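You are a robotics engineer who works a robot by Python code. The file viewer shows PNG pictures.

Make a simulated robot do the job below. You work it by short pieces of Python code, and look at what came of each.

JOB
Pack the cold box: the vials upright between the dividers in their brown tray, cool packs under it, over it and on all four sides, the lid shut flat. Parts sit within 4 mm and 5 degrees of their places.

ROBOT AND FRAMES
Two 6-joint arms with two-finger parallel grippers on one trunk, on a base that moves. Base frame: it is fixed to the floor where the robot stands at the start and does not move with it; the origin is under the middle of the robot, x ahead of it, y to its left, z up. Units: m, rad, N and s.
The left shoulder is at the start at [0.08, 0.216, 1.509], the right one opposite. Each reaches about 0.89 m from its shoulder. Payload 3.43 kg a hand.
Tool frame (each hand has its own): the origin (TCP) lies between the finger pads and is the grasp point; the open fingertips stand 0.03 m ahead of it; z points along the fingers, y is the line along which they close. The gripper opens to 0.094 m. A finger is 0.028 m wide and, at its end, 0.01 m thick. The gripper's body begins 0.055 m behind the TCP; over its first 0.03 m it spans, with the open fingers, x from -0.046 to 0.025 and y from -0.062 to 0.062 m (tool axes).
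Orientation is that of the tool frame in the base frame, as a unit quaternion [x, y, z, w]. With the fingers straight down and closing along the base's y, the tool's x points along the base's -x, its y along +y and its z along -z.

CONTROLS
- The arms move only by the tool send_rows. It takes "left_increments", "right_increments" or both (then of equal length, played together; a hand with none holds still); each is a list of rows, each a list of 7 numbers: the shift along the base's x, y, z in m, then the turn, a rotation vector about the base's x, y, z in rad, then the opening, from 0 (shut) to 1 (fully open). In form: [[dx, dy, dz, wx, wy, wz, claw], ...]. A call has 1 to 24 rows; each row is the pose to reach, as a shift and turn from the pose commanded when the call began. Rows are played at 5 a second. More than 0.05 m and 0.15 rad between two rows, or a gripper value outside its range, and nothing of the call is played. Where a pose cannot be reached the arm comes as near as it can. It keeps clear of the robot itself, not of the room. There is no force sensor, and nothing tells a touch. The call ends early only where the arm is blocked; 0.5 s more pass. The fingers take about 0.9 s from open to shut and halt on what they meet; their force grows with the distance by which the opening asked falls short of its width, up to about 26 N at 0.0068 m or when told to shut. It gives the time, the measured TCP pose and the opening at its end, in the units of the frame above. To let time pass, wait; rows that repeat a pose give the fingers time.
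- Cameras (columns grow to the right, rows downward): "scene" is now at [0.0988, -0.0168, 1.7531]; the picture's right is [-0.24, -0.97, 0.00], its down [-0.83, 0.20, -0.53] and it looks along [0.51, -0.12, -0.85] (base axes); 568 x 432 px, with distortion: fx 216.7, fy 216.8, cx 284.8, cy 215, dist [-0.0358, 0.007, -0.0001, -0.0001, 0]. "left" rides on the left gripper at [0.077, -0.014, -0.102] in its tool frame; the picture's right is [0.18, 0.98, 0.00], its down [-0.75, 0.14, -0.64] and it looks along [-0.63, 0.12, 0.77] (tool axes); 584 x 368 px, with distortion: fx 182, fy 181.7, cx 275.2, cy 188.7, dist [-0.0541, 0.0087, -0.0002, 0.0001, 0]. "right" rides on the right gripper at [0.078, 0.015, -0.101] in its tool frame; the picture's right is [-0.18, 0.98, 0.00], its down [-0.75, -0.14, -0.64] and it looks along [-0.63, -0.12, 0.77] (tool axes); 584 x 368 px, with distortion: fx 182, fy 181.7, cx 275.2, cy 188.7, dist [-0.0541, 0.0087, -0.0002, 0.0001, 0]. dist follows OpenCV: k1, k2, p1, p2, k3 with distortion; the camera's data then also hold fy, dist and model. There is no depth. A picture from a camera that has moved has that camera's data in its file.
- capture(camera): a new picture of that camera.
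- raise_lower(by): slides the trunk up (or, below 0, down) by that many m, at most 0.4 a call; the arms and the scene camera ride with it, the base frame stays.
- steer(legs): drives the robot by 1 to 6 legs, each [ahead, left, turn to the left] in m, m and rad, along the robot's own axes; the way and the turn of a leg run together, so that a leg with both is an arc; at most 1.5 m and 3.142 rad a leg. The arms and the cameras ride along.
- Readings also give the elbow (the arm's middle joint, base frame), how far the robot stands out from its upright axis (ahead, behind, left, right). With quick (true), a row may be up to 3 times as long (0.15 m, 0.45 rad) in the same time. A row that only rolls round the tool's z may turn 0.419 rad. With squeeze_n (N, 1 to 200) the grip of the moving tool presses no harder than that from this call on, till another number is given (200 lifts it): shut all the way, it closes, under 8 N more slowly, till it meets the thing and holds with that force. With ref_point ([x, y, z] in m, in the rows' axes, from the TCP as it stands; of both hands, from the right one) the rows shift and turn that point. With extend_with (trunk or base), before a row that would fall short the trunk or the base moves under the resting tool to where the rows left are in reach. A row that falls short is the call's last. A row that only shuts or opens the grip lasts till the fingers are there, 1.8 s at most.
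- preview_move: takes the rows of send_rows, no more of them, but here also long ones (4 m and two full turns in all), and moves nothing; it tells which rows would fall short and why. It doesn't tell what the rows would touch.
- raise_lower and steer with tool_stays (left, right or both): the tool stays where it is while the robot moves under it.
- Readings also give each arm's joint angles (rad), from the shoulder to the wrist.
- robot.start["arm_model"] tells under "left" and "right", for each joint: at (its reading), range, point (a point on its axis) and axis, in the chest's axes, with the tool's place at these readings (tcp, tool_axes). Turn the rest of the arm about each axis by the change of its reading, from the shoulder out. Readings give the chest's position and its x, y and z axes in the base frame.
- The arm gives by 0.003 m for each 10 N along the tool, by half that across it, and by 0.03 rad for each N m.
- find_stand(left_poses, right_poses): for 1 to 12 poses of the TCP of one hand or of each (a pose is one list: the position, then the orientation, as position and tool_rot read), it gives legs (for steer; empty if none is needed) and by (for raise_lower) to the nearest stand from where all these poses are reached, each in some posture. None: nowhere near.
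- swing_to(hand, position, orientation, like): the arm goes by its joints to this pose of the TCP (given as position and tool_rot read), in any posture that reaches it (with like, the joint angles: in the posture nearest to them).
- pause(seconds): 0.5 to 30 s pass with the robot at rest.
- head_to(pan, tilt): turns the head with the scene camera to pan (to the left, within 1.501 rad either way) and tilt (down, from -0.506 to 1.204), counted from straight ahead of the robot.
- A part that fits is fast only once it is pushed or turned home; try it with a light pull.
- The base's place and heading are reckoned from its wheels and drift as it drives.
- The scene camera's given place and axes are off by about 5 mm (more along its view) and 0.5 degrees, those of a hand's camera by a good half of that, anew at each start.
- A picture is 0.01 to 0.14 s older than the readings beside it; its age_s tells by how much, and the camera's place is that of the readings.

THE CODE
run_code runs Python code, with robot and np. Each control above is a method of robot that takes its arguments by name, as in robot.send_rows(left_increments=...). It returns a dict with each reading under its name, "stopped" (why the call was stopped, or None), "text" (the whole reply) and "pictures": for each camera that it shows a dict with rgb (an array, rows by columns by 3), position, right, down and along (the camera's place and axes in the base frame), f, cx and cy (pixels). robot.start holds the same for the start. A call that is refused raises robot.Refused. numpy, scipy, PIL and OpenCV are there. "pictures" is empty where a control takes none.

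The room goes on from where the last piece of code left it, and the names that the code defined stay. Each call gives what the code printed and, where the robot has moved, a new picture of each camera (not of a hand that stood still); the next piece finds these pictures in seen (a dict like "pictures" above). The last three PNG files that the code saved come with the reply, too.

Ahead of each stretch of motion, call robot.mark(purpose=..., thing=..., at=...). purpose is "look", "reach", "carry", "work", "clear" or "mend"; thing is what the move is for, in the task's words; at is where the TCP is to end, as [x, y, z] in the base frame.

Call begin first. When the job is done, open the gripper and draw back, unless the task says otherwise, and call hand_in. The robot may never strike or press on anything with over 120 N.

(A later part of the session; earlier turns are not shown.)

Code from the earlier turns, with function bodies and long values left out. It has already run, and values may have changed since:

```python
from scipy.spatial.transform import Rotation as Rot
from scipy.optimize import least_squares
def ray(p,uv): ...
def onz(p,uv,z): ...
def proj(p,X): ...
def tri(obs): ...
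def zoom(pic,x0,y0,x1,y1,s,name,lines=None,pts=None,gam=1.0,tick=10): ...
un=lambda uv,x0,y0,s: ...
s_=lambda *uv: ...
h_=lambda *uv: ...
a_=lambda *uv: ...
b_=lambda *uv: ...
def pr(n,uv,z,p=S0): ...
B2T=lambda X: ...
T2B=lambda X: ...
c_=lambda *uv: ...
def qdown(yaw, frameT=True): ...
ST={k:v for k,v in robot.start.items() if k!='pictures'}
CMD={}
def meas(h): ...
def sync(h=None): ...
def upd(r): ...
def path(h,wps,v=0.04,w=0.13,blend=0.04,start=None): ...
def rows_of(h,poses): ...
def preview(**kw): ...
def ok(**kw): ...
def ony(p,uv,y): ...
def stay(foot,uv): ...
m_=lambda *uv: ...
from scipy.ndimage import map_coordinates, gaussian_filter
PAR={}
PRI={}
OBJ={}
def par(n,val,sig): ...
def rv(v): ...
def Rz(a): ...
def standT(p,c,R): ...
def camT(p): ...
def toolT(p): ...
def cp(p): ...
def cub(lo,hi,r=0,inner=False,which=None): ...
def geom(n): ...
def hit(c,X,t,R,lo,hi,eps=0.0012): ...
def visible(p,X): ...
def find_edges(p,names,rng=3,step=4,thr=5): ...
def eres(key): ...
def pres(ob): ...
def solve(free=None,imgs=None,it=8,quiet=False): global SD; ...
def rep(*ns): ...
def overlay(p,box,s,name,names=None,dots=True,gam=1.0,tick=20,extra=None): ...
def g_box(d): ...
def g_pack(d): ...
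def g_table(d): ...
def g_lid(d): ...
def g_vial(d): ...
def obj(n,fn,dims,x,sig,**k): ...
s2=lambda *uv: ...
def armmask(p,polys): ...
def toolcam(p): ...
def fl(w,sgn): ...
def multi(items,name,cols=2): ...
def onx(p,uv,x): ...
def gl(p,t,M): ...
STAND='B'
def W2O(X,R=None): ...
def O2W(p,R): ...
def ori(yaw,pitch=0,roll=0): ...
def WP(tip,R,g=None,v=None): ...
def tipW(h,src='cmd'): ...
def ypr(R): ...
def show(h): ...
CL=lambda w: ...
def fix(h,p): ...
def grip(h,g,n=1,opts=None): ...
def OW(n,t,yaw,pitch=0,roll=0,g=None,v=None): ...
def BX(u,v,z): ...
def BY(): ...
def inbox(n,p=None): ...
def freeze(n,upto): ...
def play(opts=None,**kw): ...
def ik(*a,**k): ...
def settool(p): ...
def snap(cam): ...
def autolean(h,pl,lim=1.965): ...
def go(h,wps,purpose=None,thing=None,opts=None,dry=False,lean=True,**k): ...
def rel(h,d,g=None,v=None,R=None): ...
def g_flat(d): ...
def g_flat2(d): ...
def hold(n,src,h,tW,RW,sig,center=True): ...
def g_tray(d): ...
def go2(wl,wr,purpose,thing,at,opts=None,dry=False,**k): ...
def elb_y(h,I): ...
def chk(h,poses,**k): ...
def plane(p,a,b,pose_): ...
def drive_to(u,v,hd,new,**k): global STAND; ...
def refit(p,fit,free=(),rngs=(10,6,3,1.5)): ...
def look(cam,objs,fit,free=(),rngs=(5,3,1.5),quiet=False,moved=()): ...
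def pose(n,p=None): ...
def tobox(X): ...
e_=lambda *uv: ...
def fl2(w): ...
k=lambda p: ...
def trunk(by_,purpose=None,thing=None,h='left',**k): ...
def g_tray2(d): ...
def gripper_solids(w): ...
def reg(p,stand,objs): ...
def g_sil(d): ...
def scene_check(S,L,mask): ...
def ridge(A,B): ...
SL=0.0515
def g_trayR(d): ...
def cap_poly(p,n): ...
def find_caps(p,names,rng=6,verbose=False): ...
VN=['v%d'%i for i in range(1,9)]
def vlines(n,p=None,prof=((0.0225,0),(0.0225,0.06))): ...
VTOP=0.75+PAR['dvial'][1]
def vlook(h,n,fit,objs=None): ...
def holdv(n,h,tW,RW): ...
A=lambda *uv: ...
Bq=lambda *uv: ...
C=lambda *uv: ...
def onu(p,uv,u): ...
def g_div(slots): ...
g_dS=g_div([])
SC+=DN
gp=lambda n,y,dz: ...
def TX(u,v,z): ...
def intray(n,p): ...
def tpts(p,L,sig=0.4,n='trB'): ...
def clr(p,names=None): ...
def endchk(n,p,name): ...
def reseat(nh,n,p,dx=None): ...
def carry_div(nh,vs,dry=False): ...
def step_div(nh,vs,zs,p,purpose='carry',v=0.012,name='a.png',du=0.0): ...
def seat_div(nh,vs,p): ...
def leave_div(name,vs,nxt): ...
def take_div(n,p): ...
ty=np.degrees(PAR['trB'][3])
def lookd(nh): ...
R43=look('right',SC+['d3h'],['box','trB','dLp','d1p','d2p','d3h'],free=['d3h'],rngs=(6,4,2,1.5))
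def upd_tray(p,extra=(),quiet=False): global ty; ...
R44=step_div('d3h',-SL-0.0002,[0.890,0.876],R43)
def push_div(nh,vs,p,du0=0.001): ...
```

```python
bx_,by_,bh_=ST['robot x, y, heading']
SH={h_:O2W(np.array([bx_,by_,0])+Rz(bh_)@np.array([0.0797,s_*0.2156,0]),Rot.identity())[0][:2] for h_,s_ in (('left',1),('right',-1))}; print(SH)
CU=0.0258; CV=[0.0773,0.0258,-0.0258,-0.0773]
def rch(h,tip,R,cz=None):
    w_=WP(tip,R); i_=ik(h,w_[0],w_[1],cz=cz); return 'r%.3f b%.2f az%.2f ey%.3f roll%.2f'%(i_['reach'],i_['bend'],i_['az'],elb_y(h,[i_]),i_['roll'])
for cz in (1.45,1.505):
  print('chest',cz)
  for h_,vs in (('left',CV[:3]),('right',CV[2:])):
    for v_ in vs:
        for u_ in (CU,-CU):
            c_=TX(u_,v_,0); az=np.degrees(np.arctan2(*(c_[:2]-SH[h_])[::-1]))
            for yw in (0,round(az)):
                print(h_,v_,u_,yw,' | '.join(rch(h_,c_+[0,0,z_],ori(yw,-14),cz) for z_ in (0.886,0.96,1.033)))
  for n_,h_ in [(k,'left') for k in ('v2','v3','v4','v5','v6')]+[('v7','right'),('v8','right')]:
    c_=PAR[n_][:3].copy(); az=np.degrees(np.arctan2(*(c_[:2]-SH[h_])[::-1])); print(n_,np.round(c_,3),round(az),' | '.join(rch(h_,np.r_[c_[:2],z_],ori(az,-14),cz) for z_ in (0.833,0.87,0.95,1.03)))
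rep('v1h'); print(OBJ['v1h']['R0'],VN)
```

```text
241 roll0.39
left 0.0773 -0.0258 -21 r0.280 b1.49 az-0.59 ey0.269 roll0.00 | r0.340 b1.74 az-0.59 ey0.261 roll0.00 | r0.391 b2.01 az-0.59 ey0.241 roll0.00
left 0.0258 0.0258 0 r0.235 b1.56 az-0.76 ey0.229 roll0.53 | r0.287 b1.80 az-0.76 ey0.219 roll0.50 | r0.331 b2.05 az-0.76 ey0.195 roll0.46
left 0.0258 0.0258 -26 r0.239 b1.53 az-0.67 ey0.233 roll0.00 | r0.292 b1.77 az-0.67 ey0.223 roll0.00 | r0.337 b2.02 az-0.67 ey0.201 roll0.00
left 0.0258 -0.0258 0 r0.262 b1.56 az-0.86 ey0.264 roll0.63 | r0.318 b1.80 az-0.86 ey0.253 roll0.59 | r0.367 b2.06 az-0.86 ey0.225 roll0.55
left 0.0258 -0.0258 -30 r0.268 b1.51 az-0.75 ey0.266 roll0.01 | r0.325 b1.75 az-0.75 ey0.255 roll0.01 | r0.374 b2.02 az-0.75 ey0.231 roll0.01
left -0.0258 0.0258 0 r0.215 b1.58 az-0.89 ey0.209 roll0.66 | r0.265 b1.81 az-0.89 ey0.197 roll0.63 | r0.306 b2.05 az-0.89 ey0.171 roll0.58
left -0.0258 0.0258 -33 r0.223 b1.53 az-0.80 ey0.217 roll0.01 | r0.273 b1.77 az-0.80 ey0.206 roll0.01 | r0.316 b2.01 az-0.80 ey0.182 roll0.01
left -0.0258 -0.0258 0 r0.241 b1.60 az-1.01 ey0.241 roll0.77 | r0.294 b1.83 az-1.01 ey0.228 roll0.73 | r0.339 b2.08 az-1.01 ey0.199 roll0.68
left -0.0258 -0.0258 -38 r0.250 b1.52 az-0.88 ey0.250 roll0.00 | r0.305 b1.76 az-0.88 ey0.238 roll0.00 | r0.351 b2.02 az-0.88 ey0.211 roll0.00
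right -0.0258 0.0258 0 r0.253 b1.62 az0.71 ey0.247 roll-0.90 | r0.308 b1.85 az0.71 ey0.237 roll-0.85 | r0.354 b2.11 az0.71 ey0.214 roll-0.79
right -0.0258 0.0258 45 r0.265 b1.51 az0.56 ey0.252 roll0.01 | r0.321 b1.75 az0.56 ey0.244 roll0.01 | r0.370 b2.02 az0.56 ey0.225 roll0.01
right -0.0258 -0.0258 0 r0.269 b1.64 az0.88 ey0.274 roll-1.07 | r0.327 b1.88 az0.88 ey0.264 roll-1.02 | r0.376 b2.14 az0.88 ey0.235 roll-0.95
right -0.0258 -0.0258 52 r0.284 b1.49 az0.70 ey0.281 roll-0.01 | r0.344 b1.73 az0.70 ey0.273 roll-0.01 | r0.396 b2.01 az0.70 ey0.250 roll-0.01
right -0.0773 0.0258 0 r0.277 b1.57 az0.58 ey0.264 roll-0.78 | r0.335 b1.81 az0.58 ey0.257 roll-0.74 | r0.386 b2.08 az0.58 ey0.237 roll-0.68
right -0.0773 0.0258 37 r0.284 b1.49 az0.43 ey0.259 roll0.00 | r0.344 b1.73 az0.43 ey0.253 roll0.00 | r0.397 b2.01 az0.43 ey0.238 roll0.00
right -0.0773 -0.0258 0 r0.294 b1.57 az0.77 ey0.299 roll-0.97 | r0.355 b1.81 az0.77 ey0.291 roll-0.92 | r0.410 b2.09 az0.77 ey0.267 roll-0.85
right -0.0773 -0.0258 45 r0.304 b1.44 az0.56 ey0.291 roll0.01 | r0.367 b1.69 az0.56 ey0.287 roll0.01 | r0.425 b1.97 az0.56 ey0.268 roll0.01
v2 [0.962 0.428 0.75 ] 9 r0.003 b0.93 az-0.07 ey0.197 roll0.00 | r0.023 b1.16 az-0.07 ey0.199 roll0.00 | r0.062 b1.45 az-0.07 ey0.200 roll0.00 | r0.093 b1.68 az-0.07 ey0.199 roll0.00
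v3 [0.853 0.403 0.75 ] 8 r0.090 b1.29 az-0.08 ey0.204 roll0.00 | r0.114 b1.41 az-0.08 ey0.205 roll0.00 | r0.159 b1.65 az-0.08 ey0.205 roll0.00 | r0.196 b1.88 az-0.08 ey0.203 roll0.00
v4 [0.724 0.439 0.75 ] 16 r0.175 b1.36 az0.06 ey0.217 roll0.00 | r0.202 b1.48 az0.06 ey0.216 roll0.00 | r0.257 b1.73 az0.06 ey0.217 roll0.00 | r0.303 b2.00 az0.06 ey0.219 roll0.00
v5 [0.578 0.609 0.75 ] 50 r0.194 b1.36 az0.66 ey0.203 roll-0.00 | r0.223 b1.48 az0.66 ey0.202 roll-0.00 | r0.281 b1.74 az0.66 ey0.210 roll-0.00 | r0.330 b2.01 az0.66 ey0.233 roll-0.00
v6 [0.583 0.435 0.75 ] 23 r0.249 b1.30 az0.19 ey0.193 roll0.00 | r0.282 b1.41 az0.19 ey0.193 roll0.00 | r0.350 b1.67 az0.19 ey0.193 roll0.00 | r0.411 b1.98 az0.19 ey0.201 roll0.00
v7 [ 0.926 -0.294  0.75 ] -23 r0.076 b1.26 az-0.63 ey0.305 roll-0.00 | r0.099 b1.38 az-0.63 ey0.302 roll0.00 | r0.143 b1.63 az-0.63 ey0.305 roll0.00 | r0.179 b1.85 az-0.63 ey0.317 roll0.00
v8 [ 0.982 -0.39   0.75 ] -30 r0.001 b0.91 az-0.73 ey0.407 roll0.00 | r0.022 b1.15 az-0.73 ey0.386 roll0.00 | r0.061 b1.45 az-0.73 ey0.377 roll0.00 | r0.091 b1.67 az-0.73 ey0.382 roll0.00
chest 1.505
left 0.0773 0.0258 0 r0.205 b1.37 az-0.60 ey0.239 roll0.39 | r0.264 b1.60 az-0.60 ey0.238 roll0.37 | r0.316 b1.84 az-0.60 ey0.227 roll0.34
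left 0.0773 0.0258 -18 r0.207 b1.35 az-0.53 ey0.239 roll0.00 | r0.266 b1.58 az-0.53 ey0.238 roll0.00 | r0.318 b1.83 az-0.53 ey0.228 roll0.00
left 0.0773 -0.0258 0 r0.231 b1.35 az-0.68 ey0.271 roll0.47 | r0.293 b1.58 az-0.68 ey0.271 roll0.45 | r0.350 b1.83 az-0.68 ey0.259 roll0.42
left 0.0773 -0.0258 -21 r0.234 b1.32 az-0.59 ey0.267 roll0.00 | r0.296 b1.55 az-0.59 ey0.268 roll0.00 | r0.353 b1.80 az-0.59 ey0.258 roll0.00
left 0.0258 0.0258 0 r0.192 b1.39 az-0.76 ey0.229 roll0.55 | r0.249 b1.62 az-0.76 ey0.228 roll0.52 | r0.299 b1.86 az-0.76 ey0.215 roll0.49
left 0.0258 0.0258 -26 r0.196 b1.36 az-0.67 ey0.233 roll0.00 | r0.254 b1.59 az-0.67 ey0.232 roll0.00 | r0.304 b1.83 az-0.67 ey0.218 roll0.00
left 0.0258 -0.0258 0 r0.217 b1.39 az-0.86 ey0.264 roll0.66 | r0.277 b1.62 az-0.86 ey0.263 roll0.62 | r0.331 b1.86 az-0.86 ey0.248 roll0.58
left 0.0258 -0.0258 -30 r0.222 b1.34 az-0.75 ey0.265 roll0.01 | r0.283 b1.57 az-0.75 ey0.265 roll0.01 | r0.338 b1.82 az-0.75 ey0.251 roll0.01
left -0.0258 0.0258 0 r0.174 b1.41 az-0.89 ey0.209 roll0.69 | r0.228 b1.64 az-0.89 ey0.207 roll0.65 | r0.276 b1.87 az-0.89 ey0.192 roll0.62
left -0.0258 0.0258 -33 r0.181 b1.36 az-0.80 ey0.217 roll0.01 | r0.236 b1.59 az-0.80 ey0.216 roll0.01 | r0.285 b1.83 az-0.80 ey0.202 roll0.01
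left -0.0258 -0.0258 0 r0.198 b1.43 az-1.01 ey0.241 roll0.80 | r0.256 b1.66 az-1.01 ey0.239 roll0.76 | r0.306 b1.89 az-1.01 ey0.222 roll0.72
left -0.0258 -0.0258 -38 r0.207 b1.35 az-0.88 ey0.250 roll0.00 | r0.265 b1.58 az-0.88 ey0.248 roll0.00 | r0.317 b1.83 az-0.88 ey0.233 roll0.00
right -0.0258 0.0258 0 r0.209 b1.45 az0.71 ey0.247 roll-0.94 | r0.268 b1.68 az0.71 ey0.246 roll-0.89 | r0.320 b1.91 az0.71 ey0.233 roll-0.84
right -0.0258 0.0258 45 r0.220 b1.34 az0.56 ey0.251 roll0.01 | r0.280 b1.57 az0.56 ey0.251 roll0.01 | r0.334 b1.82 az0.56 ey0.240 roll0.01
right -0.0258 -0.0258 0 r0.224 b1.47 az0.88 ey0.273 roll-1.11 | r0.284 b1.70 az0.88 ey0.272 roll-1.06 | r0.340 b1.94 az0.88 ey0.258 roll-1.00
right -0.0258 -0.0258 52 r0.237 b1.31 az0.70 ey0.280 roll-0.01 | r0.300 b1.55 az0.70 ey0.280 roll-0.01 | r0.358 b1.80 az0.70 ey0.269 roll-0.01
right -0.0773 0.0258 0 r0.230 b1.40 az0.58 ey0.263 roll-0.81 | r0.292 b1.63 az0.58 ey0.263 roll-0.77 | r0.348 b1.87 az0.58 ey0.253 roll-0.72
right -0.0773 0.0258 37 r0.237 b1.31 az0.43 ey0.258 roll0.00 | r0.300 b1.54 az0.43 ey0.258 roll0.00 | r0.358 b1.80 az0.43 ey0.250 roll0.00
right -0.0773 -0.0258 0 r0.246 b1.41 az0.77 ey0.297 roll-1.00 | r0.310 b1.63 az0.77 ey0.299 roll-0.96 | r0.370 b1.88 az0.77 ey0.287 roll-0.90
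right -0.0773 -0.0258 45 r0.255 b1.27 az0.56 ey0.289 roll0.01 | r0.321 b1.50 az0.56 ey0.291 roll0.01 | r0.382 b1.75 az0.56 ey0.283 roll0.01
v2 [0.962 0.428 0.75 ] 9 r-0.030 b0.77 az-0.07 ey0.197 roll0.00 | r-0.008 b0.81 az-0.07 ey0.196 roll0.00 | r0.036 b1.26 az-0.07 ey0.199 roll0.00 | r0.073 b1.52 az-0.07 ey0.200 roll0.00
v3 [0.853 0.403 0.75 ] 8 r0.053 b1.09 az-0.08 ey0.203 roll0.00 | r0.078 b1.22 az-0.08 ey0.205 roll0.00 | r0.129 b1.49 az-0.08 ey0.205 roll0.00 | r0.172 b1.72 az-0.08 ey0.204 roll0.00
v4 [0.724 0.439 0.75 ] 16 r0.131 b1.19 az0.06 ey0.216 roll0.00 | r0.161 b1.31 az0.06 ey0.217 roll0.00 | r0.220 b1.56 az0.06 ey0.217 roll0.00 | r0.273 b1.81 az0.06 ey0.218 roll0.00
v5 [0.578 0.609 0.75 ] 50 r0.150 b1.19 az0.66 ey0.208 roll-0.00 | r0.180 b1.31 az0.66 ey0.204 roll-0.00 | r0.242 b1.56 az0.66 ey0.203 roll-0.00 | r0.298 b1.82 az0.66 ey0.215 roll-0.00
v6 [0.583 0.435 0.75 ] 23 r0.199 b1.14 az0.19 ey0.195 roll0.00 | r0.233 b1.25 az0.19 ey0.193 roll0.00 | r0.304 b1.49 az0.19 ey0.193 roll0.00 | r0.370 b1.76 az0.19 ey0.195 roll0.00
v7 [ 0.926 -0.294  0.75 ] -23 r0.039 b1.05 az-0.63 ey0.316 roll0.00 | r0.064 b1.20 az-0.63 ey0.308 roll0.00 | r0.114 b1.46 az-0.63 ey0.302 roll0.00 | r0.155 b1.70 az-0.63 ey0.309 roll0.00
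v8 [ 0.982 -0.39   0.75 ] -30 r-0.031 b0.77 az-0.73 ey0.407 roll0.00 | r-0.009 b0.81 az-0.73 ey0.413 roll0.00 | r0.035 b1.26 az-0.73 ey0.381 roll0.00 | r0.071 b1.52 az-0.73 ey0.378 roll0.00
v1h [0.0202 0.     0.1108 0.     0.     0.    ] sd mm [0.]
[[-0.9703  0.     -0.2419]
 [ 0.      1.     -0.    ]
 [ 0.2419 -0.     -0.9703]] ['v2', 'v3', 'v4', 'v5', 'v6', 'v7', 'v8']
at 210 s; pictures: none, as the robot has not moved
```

```python
robot.mark(purpose='clear',thing='short divider',at=[float(x) for x in CMD['right'][0]+[0,0,0.1]])
grip('right',CL(0.020))
obj('d3p',g_dS,'ddS',np.r_[TX(0,-SL,0.8032),PAR['trB'][3]-np.pi/2,0,0],[.001,.001,.001,.003,0,0]); SC.append('d3p')
def vaz(h,c): return float(np.degrees(np.arctan2(*(np.array(c)[:2]-SH[h])[::-1])))
def vtip(n,dz): return np.r_[PAR[n][:2],VTOP+dz]
t0_,M0_=tipW('right'); R7=ori(vaz('right',PAR['v7']),-14)
wr=[WP(t0_+[0,0,0.035],M0_,None,0.025),WP(t0_+[0.0,-0.01,0.10],M0_),WP((0.74,-0.01,0.972),ori(-8,-8),CL(0.03)),WP((0.86,-0.2,0.94),R7,CL(0.042)),WP(vtip('v7',0.055)-[0.008,-0.005,0],R7),WP(vtip('v7',0.022),R7,None,0.025)]
wl=[OW('v1h',(0.70,0.44,0.955),15,v=0.02),OW('v1h',(0.675,0.30,0.955),-5,v=0.03),OW('v1h',TX(CU,-CU+0.03,0.95),-15),OW('v1h',TX(CU,-CU,0.93),-15,v=0.025),OW('v1h',TX(CU,-CU,0.90),-15,v=0.02)]
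a=autolean('left',path('left',wl)); b=autolean('right',path('right',wr))
for i in range(max(len(a),len(b))):
    pa_=a[min(i,len(a)-1)]; pb_=b[min(i,len(b)-1)]; c,M=O2W(pa_[0],pa_[1]); c2,M2=O2W(pb_[0],pb_[1]); print(np.round(c+M@PAR['v1h'][:3],3),ypr(M),np.round(c2+0.03*M2[:,2],3),round(np.linalg.norm(c-c2),3))
go2(wl,wr,'carry','vial','left',dry=True)
print(g_vial(PAR['dvial']))
```

```text
right tip [0.6682 0.1058 0.8522] ypr [-0.79 -0.43  0.19] w 0.0198 | err mm,mrad [ 3.1  1.   0.9  3.7 -4.7  2.1] | q [-0.496, -0.178, 0.0, 1.869, -0.002, -1.684, 0.724] chest 1.4499 t 211.2
lean deg [0.2 1.4 2.8 3.7 3.7 3.9 3.9 3.7 3.7 3.7 3.4 3.2 1.6 0.  0.  0. ]
lean deg [0.  0.  0.  1.6 0.9 0.  0.  0.  0.  0.  0.  0.  0.  0.  0.  0.  0.  0. ]
[0.7   0.493 0.954] [ 24.61 -17.18   0.04] [0.665 0.105 0.865] 0.42
[0.702 0.474 0.955] [ 20.97 -17.21   0.1 ] [0.665 0.103 0.892] 0.394
[0.705 0.455 0.955] [ 17.33 -17.47   0.12] [0.665 0.098 0.928] 0.369
[0.705 0.432 0.956] [ 13.56 -17.67   0.11] [0.675 0.083 0.952] 0.357
[0.7   0.403 0.956] [  9.52 -17.67   0.1 ] [0.696 0.052 0.96 ] 0.357
[0.696 0.374 0.956] [  5.49 -17.9    0.07] [0.718 0.021 0.966] 0.36
[0.691 0.345 0.956] [  1.46 -17.9    0.01] [ 0.74 -0.01  0.97] 0.366
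[0.685 0.316 0.956] [ -2.57 -17.67  -0.05] [ 0.76  -0.042  0.967] 0.375
[0.681 0.283 0.955] [ -6.04 -17.66  -0.21] [ 0.781 -0.074  0.961] 0.382
[0.678 0.245 0.954] [ -8.69 -17.64  -0.47] [ 0.801 -0.106  0.956] 0.385
[0.674 0.206 0.952] [-11.35 -17.38  -0.66] [ 0.821 -0.138  0.95 ] 0.389
[0.671 0.169 0.95 ] [-14.03 -17.12  -0.79] [ 0.841 -0.17   0.945] 0.395
[0.667 0.145 0.941] [-14.88 -15.54  -0.48] [ 0.861 -0.202  0.938] 0.409
[0.664 0.132 0.926] [-15. -14.   0.] [ 0.881 -0.232  0.925] 0.431
[0.664 0.131 0.908] [-15. -14.   0.] [ 0.9   -0.261  0.911] 0.463
[0.664 0.131 0.9  ] [-15. -14.   0.] [ 0.916 -0.285  0.895] 0.493
[0.664 0.131 0.9  ] [-15. -14.   0.] [ 0.924 -0.292  0.873] 0.508
[0.664 0.131 0.9  ] [-15. -14.   0.] [ 0.926 -0.294  0.864] 0.512
lean deg [0.2 1.4 2.8 3.7 3.7 3.9 3.9 3.7 3.7 3.7 3.4 3.2 1.6 0.  0.  0. ]
lean deg [0.  0.  0.  1.6 0.9 0.  0.  0.  0.  0.  0.  0.  0.  0.  0.  0.  0.  0. ]
chk left n 16 reach 0.285 bend 1.965 roll -0.03 0.34 elbow z 1.086 elbow y 0.189
chk right n 18 reach 0.096 bend 1.965 roll -0.73 -0.0 elbow z 1.086 elbow y 0.215
PREVIEW every row is in reach
([], [([np.float64(-0.0225), np.float64(-0.0225), 0], [np.float64(0.0225), np.float64(0.0225), np.float64(0.068)]), ([np.float64(-0.0105), np.float64(-0.0105), 0], [np.float64(0.0105), np.float64(0.0105), np.float64(0.0923)])])
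at 211 s; pictures: scene, right
```

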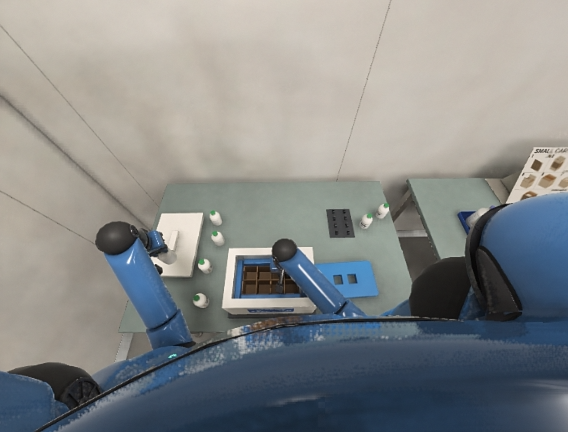

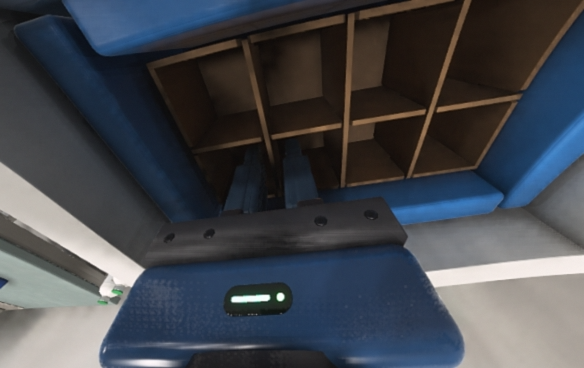

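```python
go2(wl,wr,'carry','vial','left')
TRAY=['box','trB','dLp','d1p','d2p','d3p']
L31=look('left',SC+['v1h'],TRAY,rngs=(7,5,3,1.5))
intray('v1h',L31); print(PAR['im%d'%L31['id']])
overlay(L31,(130,0,450,270),4,'a.png',dots=True,gam=0.7)
zoom(cp(L31),225,50,345,200,7,'b.png',lines=vlines('v1h',L31))
```

```text
lean deg [0.2 1.4 2.8 3.7 3.7 3.9 3.9 3.7 3.7 3.7 3.4 3.2 1.6 0.  0.  0. ]
lean deg [0.  0.  0.  1.6 0.9 0.  0.  0.  0.  0.  0.  0.  0.  0.  0.  0.  0.  0. ]
chk left n 16 reach 0.285 bend 1.965 roll -0.03 0.34 elbow z 1.086 elbow y 0.189
chk right n 18 reach 0.096 bend 1.965 roll -0.73 -0.0 elbow z 1.086 elbow y 0.215
PREVIEW every row is in reach
left tip [0.6681 0.1311 0.989 ] ypr [-15.04 -14.21  -0.23] w 0.021 | err mm,mrad [ 4.1  0.6  5.7 -4.7 -2.6 -1.7] | q [-0.845, -0.024, 0.0, 2.128, -0.089, -1.871, 0.333] chest 1.4499 t 215.4
right tip [ 0.9291 -0.2951  0.8642] ypr [-23.38 -14.22   0.08] w 0.0422 | err mm,mrad [ 3.  -1.5 -0.1 -0.2 -4.1  0.9] | q [0.623, 0.325, 0.0, 1.281, 0.002, -1.358, -0.002] chest 1.4499 t 215.4
fit n 553 median abs 0.386
v1h in tray [ 0.0245 -0.0256  0.9019] ypr [-14.56  -0.12   0.09]
[-0.001  -0.0046 -0.0027 -0.0015 -0.0007  0.0063]
at 215 s; pictures: scene, right, left, a.png, b.png
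```

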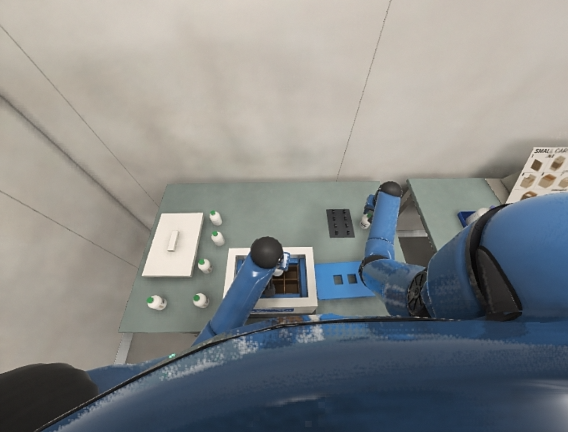

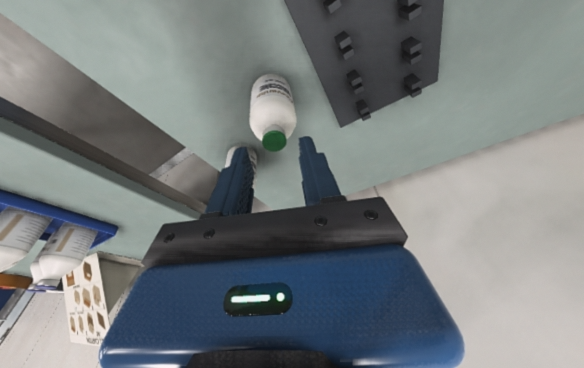

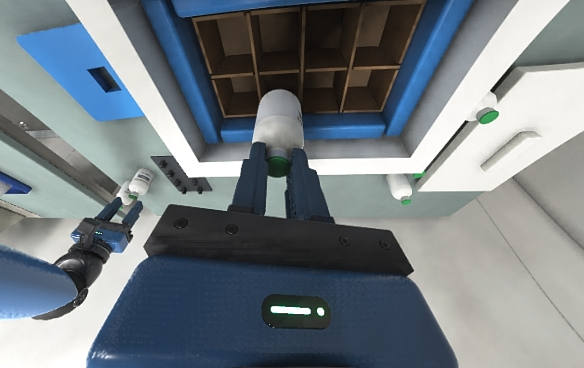

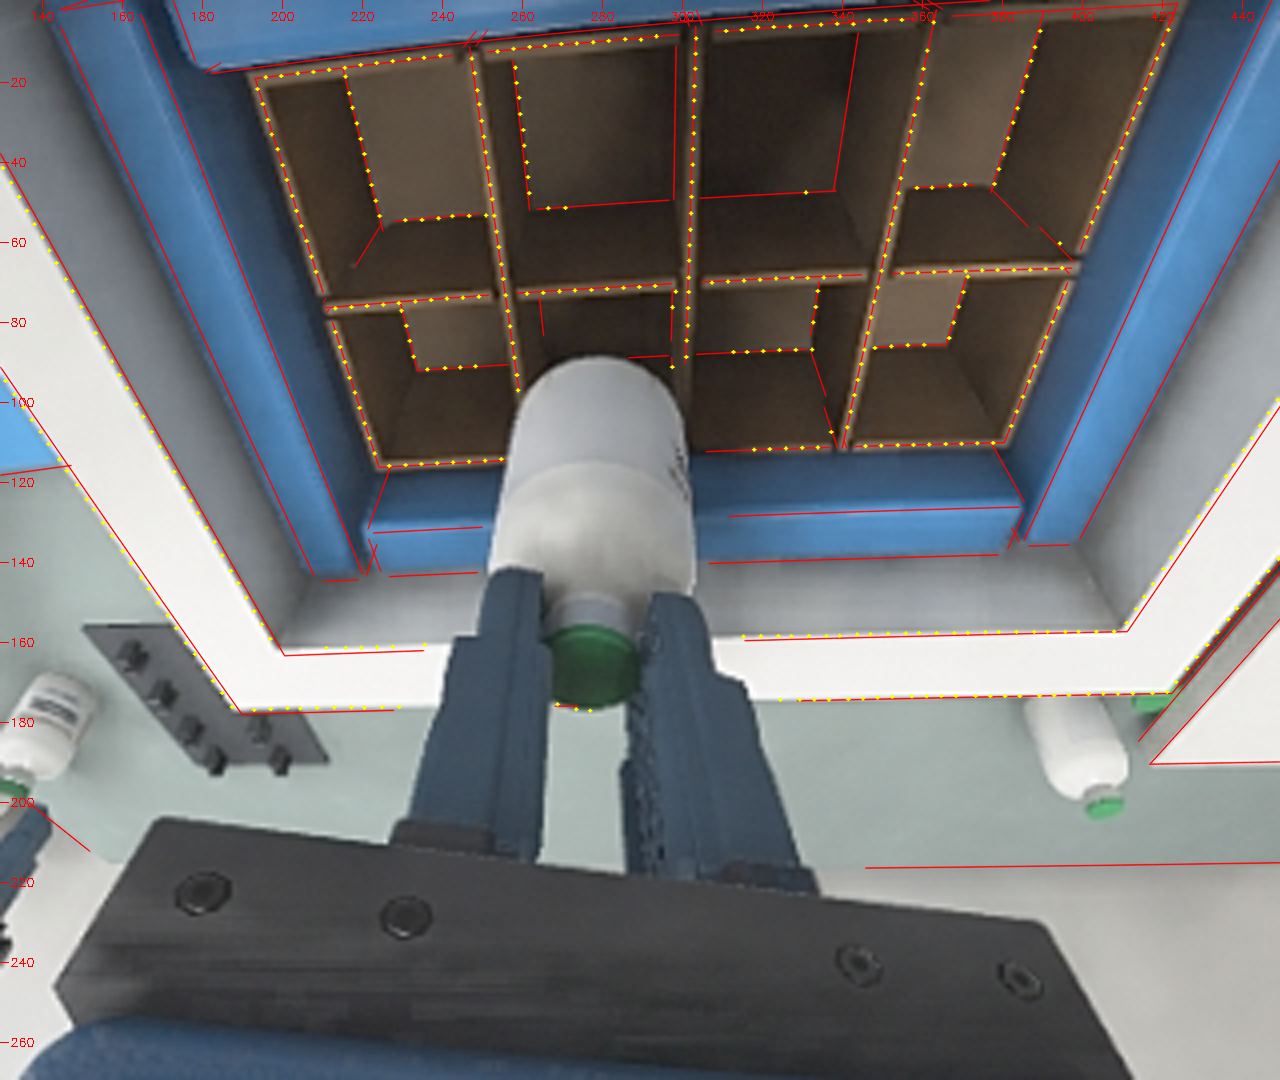

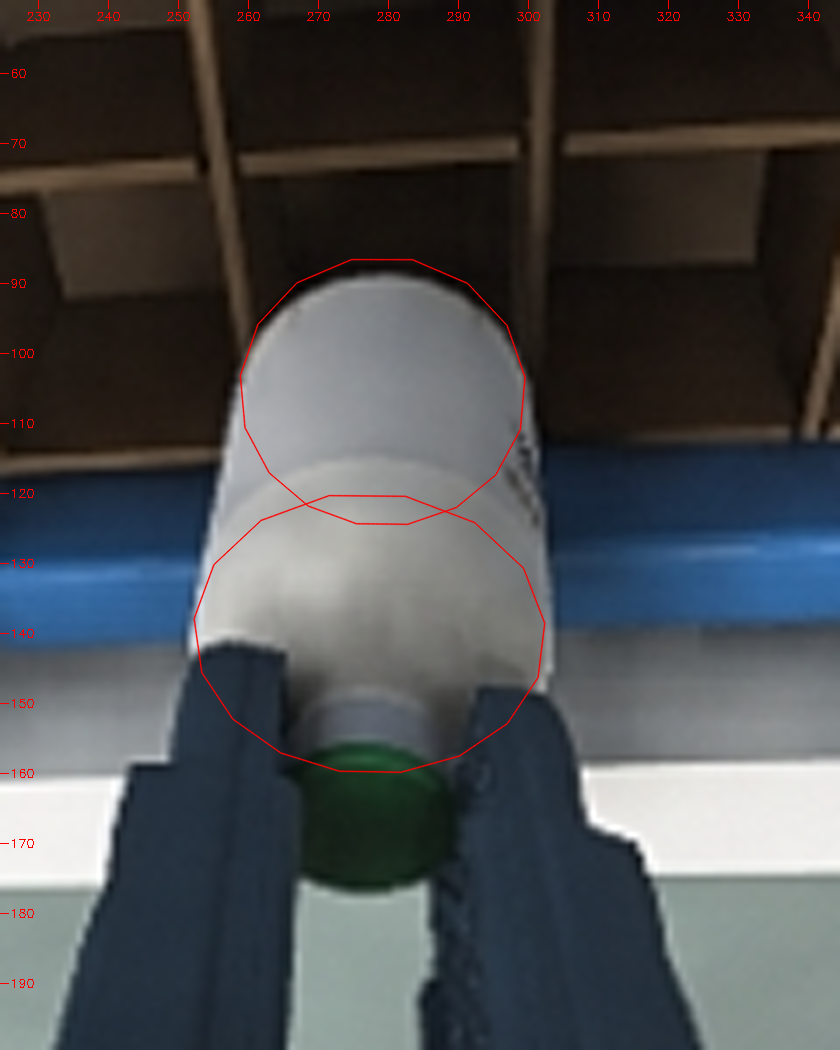

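```python
R46=snap('right'); reg(R46,STAND,SC); PAR['im%d'%R46['id']][:]=[-0.001,-0.003,-0.002,0,0,0]
o=find_caps(R46,['v7'],rng=12); solve(free=['im%d'%R46['id']],imgs=[R46['id']],quiet=True); print(o,PAR['im%d'%R46['id']])
t,M=toolT(R46); print('cap in tool',(PAR['v7'][:3]+[0,0,PAR['dvial'][1]]-t)@M,ypr(M))
zoom(cp(R46),225,50,325,170,8,'a.png',lines=vlines('v7',R46,((0.0225,0),(0.0225,0.06),(0.0105,0.0923))))
zoom(R46,0,170,140,300,8,'b.png')
```

```text
{'v7': (np.float64(0.9790004802293433), 392.87535634683445)} [-0.0003 -0.0036 -0.0003  0.0024  0.0003  0.0001]
cap in tool [0.0056 0.0003 0.0475] [-23.39 -14.11   0.11]
at 215 s; pictures: a.png, b.png
```

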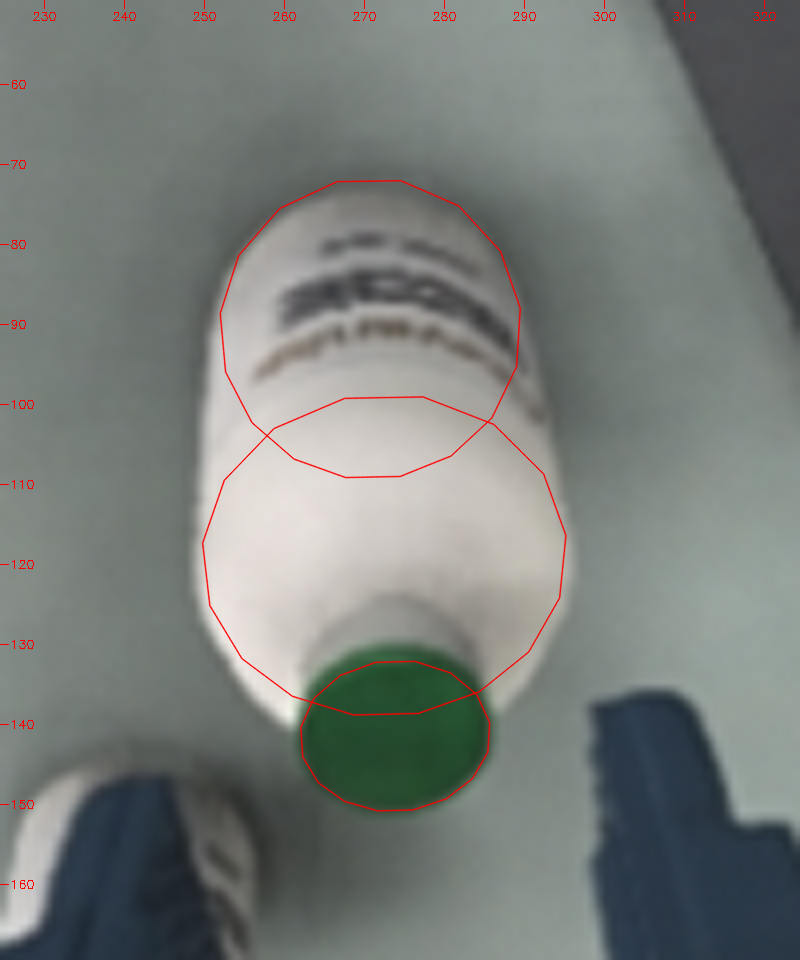

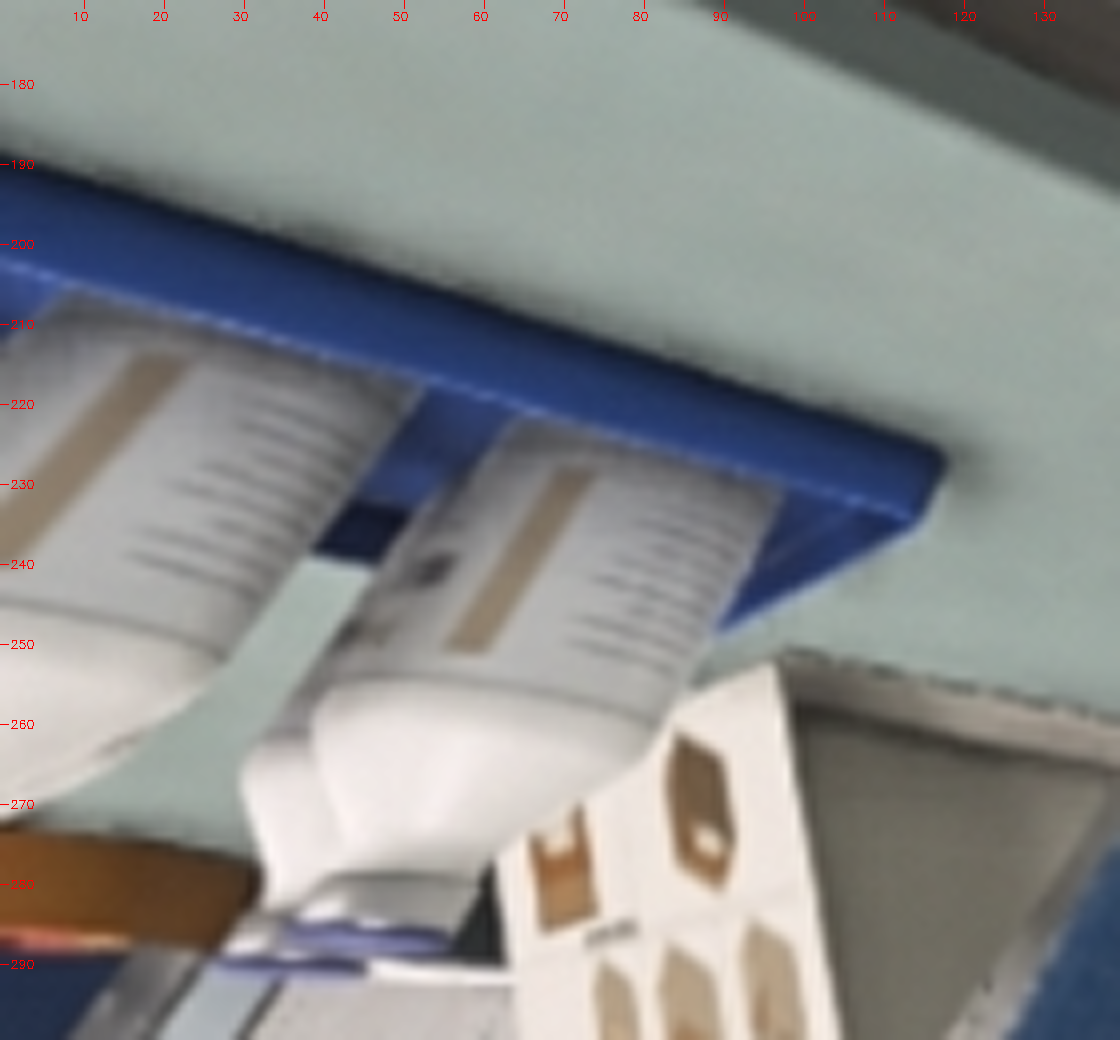

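```python
from scipy.spatial import ConvexHull
def vsil(q,t,M,R,rc,ztop=0.058):
    a=np.linspace(0,2*np.pi,120,endpoint=False); P_=[];Z=[]
    for r,z in [(R-rc+rc*np.sin(th),rc-rc*np.cos(th)) for th in np.linspace(0,np.pi/2,5)]+[(R,z) for z in (0.015,0.03,0.045,ztop)]:
        P_.append(np.c_[r*np.cos(a),r*np.sin(a),np.full(len(a),z)]@M.T+t); Z+= [z]*len(a)
    uv=proj(q,np.vstack(P_)); H=ConvexHull(uv); return uv,np.array(Z),H
def sdist(H,X): return (X@H.equations[:,:2].T+H.equations[:,2]).max(1)
def vedges(p,q,t,M,R,rc,rng=3.5,thr=6):
    uv,Z,H=vsil(q,t,M,R,rc); V=uv[H.vertices]; Zv=Z[H.vertices]; g=gaussian_filter(p['rgb'].astype(float).mean(2),0.5); out=[]
    V=np.vstack([V,V[:1]]); Zv=np.r_[Zv,Zv[0]]; s=np.r_[0,np.cumsum(np.linalg.norm(np.diff(V,axis=0),axis=1))]; c=V.mean(0)
    for si in np.arange(0,s[-1],2.0):
        z=np.interp(si,s,Zv)
        if z>0.052: continue
        f=lambda x:np.array([np.interp(x%s[-1],s,V[:,0]),np.interp(x%s[-1],s,V[:,1])])
        X=f(si); e=f(si+1)-f(si-1); n=np.array([e[1],-e[0]]); n/=np.linalg.norm(n); n*=np.sign(n@(X-c))
        d=np.arange(-rng-1,rng+1.01,0.25); P_=X+d[:,None]*n; pr=map_coordinates(g,[P_[:,1],P_[:,0]],order=3); gr=-np.gradient(pr,d)
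        i=4+np.argmax(gr[4:-4])
        if gr[i]<thr or i in (4,len(d)-5): continue
        w=np.clip(gr[i-4:i+5]-0.4*gr[i],0,None); out.append(np.r_[X+n*(w@d[i-4:i+5]/w.sum()),gr[i],z])
    return np.array(out)
def capc(p,q,t,M):
    im=p['rgb'].astype(float); g=(im[...,1]-np.maximum(im[...,0],im[...,2]))/(im.sum(2)/3+20); c0=proj(q,t+M@[0,0,0.0923])[0]
    Y,X=np.mgrid[:g.shape[0],:g.shape[1]]; md=np.hypot(X-c0[0],Y-c0[1])<22; pk=np.percentile(g[md&(g>0.12)],75); w=np.clip((g/pk-0.2)/0.6,0,1)*md
    return np.array([(w*X).sum(),(w*Y).sum()])/w.sum(),w.sum(),c0
q=cp(R46); t,M=pose('v7'); E=vedges(R46,q,t,M,0.023,0.002,thr=3); print(len(E))
def f_(x): return sdist(vsil(q,t+[x[2],x[3],0],M,x[0],abs(x[1]))[2],E[:,:2])
r_=least_squares(lambda x:np.r_[f_(x),x[2]/0.0003,x[3]/0.0003],[0.023,0.002,0,0],diff_step=None,x_scale=0.001,loss='soft_l1',f_scale=0.3); print(r_.x,np.round(r_.fun,1))
print(capc(R46,q,t,M))
q=cp(L31); t,M=pose('v1h',L31); E=vedges(L31,q,t,M,0.023,0.002); print(len(E)); print(capc(L31,q,t,M))
r2=least_squares(lambda x:sdist(vsil(q,t+[x[2],x[3],0],M,x[0],abs(x[1]))[2],E[:,:2]),[0.023,0.002,0,0],x_scale=0.001,loss='soft_l1',f_scale=0.3); print(r2.x,np.round(r2.fun,1))
zoom(q,225,50,345,200,7,'b.png',lines=vlines('v1h',L31,((0.023,0.002),(0.023,0.06),(0.0105,0.0923))))
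```

```text
51
[ 0.0231  0.0075 -0.0001 -0.0004] [-0.3 -0.2 -0.1 -0.   0.1  0.2  0.1 -0.1  0.   0.   0.1 -0.1 -0.   0.   0.3  0.3  0.2  0.2  0.2  0.2  0.1  0.1  0.1  0.   0.   0.  -0.1 -0.3 -0.3
 -0.6 -0.7 -0.5 -0.1  0.1  0.1  0.  -0.1  0.1 -0.  -0.1 -0.4 -0.1 -3.2  0.4  0.1  0.3 -2.2  0.3 -0.1  0.   0.1 -0.2 -1.2]
(array([273.8155, 140.6373]), np.float64(384.6251625338253), array([273.9297, 141.9794]))
59
(array([277.9646, 166.0269]), np.float64(340.28475306004447), array([275.7615, 168.5556]))
[0.0233 0.006  0.0013 0.0002] [-0.1  0.1 -0.1  0.   0.1 -0.1  0.1 -0.2 -0.1  0.  -0.   0.  -0.1 -0.1 -0.1 -0.   0.   0.1  0.1  0.1  0.2  0.1  0.1  0.   0.   0.1 -0.2 -0.1 -0.1
  0.1 -0.  -0.1  0.1 -0.1 -0.1  0.1 -0.2  0.   0.   0.1 -0.1 -0.1 -0.2 -0.1 -0.  -0.2 -0.3 -0.   0.2  0.3  0.  -0.6 -0.   0.5  0.2  0.1 -0.  -0.
  0.3]
at 215 s; pictures: b.png
```

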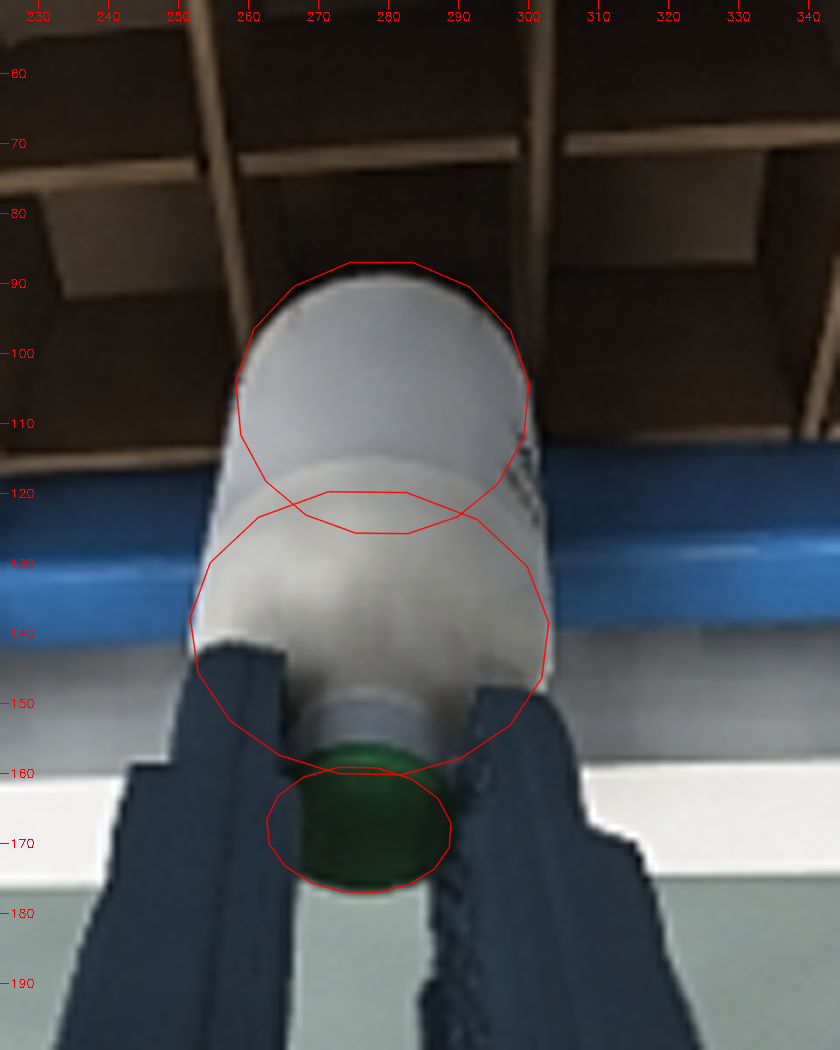

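```python
VR,VRC=0.0232,0.0065
def vfit(nh,p,quiet=False):
    q=cp(p); c,Mt=toolT(p); x0=PAR[nh].copy(); R0_=OBJ[nh]['R0']
    if 'cap' not in OBJ[nh]: OBJ[nh]['cap']=x0[:3]+(rv([x0[4],x0[5],0])@R0_)@[0,0,0.088]
    cap=OBJ[nh]['cap']
    def po(x):
        Ro=rv([x[0],x[1],0])@R0_; o=cap+[x[2],x[3],0]-Ro@[0,0,0.088]; return o,Ro
    x=np.array([x0[4],x0[5],0,0])
    for rng in (5,2.5):
        o,Ro=po(x); E=vedges(p,q,c+Mt@o,Mt@Ro,VR,VRC,rng=rng)
        def f(x):
            o,Ro=po(x); return np.r_[sdist(vsil(q,c+Mt@o,Mt@Ro,VR,VRC)[2],E[:,:2]),x[2]/0.002,x[3]/0.001]
        r=least_squares(f,x,x_scale=[.01,.01,.001,.001],loss='soft_l1',f_scale=0.3); x=r.x
    o,Ro=po(x); PAR[nh][:3]=o; PAR[nh][4:6]=x[:2]
    if not quiet: print('vial fit n',len(E),'med',round(np.median(abs(r.fun)),2),'tilt deg',np.round(np.degrees(x[:2]),2),'cap shift',np.round(1000*x[2:],1),'foot moved',np.round(1000*(o-x0[:3]),1))
    return E
def lookv(h,nh,rngs=(3,2,1.5),pic=True):
    q=look(h,SC+[nh],TRAY,rngs=rngs); E=vfit(nh,q); x,a=intray(nh,q)
    if pic:
        overlay(q,(130,0,450,200),4,'a.png',dots=True,gam=0.7); zoom(cp(q),225,50,345,200,6,'b.png',lines=vlines(nh,q,((VR,0.004),(VR,0.06),(0.0105,0.0923))),gam=0.7)
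    return q,x,a
upd_tray(L31)
vfit('v1h',L31); intray('v1h',L31)
fix('left',L31)
go('left',[OW('v1h',TX(CU,-CU,0.876),-15,v=0.012)],'carry','vial')
L32,x,a=lookv('left','v1h')
```

```text
fit n 556 median abs 0.1
dLp in tray [ 0.0006 -0.0002  0.8027] ypr [0.07 0.   0.  ]
d1p in tray [-0.0011  0.052   0.8032] ypr [-90.23   0.     0.  ]
d2p in tray [-0.0011  0.      0.8032] ypr [-90.15   0.     0.  ]
d3p in tray [-0.0017 -0.0513  0.8032] ypr [-90.25   0.     0.  ]
tray moved [1.4 1.4 0.1 5.  0.  0. ]
trB in box [0.002  0.0023 0.7997] ypr [-0.25  0.    0.  ]
vial fit n 57 med 0.09 tilt deg [-0.03 -0.76] cap shift [0.1 0.4] foot moved [-1.   0.5  0.3]
v1h in tray [ 0.0257 -0.0252  0.902 ] ypr [-14.56  -0.97  -0.09]
fix left [0.  2.2 2. ] [-0.07 -0.21 -0.13]
chk left n 4 reach 0.268 bend 1.847 roll 0.33 0.34 elbow z 1.086 elbow y 0.198
PREVIEW every row is in reach
left tip [0.6681 0.1301 0.9617] ypr [-14.65 -12.9    0.07] w 0.021 | err mm,mrad [ 2.7 -1.5  2.3  3.1  5.4  6.5] | q [-0.843, -0.035, 0.0, 2.058, -0.087, -1.812, 0.346] chest 1.4499 t 216.7
fit n 606 median abs 0.125
vial fit n 57 med 0.1 tilt deg [-0.01 -0.86] cap shift [0.2 0.5] foot moved [-0.  0.  0.]
v1h in tray [ 0.0255 -0.0249  0.8765] ypr [-14.09   0.08   0.15]
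at 217 s; pictures: scene, left, a.png, b.png
```

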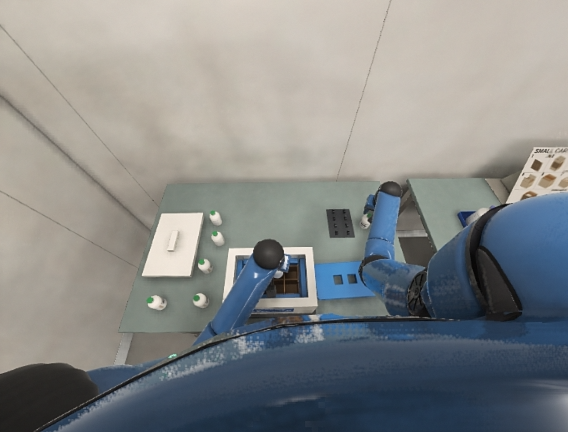

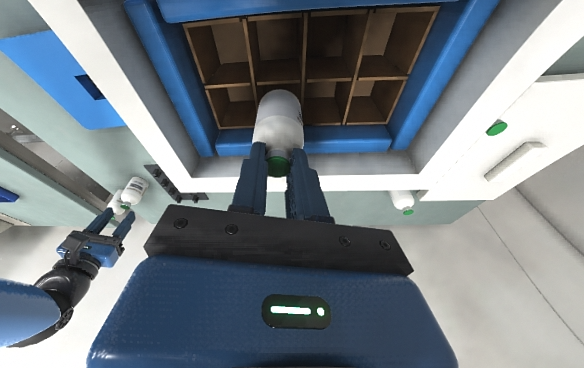

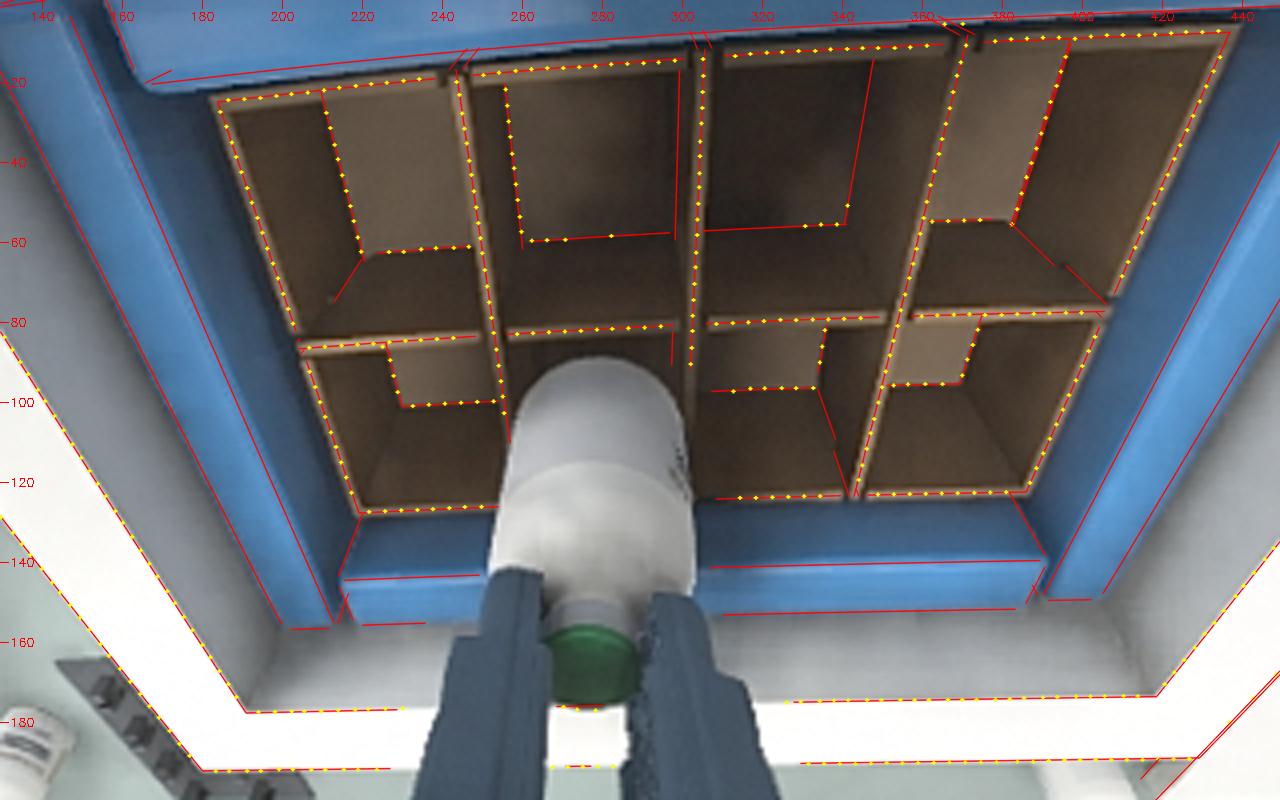

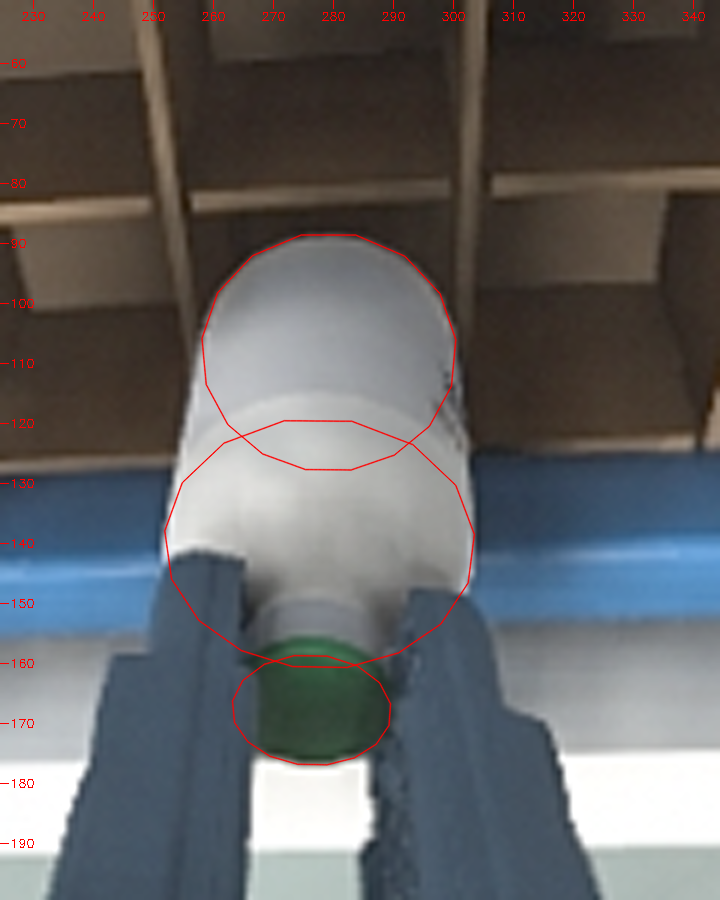

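```python
def cell(su,iv):
    # middle of a cell from the fitted dividers
    uL=intray_q('dLp')[0]; vs=[0.1032,intray_q('d1p')[1],intray_q('d2p')[1],intray_q('d3p')[1],-0.1032]
    return (uL+su*0.0517)/2,(vs[iv]+vs[iv+1])/2
def intray_q(n):
    b=PAR['trB']; return Rz(-b[3])@(PAR[n][:3]-np.r_[b[:2],0])
cu,cv=cell(1,2); print(cu,cv)
def vstep(h,nh,x,tgt,gain=0.8,v=0.009,purpose='carry',**k):
    d_=(np.array(tgt)-x)*[gain,gain,1]; go(h,[rel(h,d_,v=v)],purpose,'vial'); return lookv(h,nh,**k)
L33,x,a=vstep('left','v1h',x,(cu,cv,0.850))
```

```text
0.026159980667265725 -0.02562924837614097
chk left n 4 reach 0.25 bend 1.777 roll 0.34 0.35 elbow z 1.086 elbow y 0.202
PREVIEW every row is in reach
left tip [0.6682 0.1297 0.9334] ypr [-14.65 -12.79   0.03] w 0.021 | err mm,mrad [ 2.2 -1.3  0.6  3.1  7.3  6.4] | q [-0.845, -0.058, 0.0, 1.991, -0.086, -1.723, 0.356] chest 1.4499 t 217.8
fit n 574 median abs 0.147
vial fit n 44 med 0.2 tilt deg [-0.21 -1.26] cap shift [0.2 0.3] foot moved [-0.6  0.2  0.1]
v1h in tray [ 0.0255 -0.0253  0.8487] ypr [-14.04  -0.29   0.36]
at 218 s; pictures: scene, left, a.png, b.png
```

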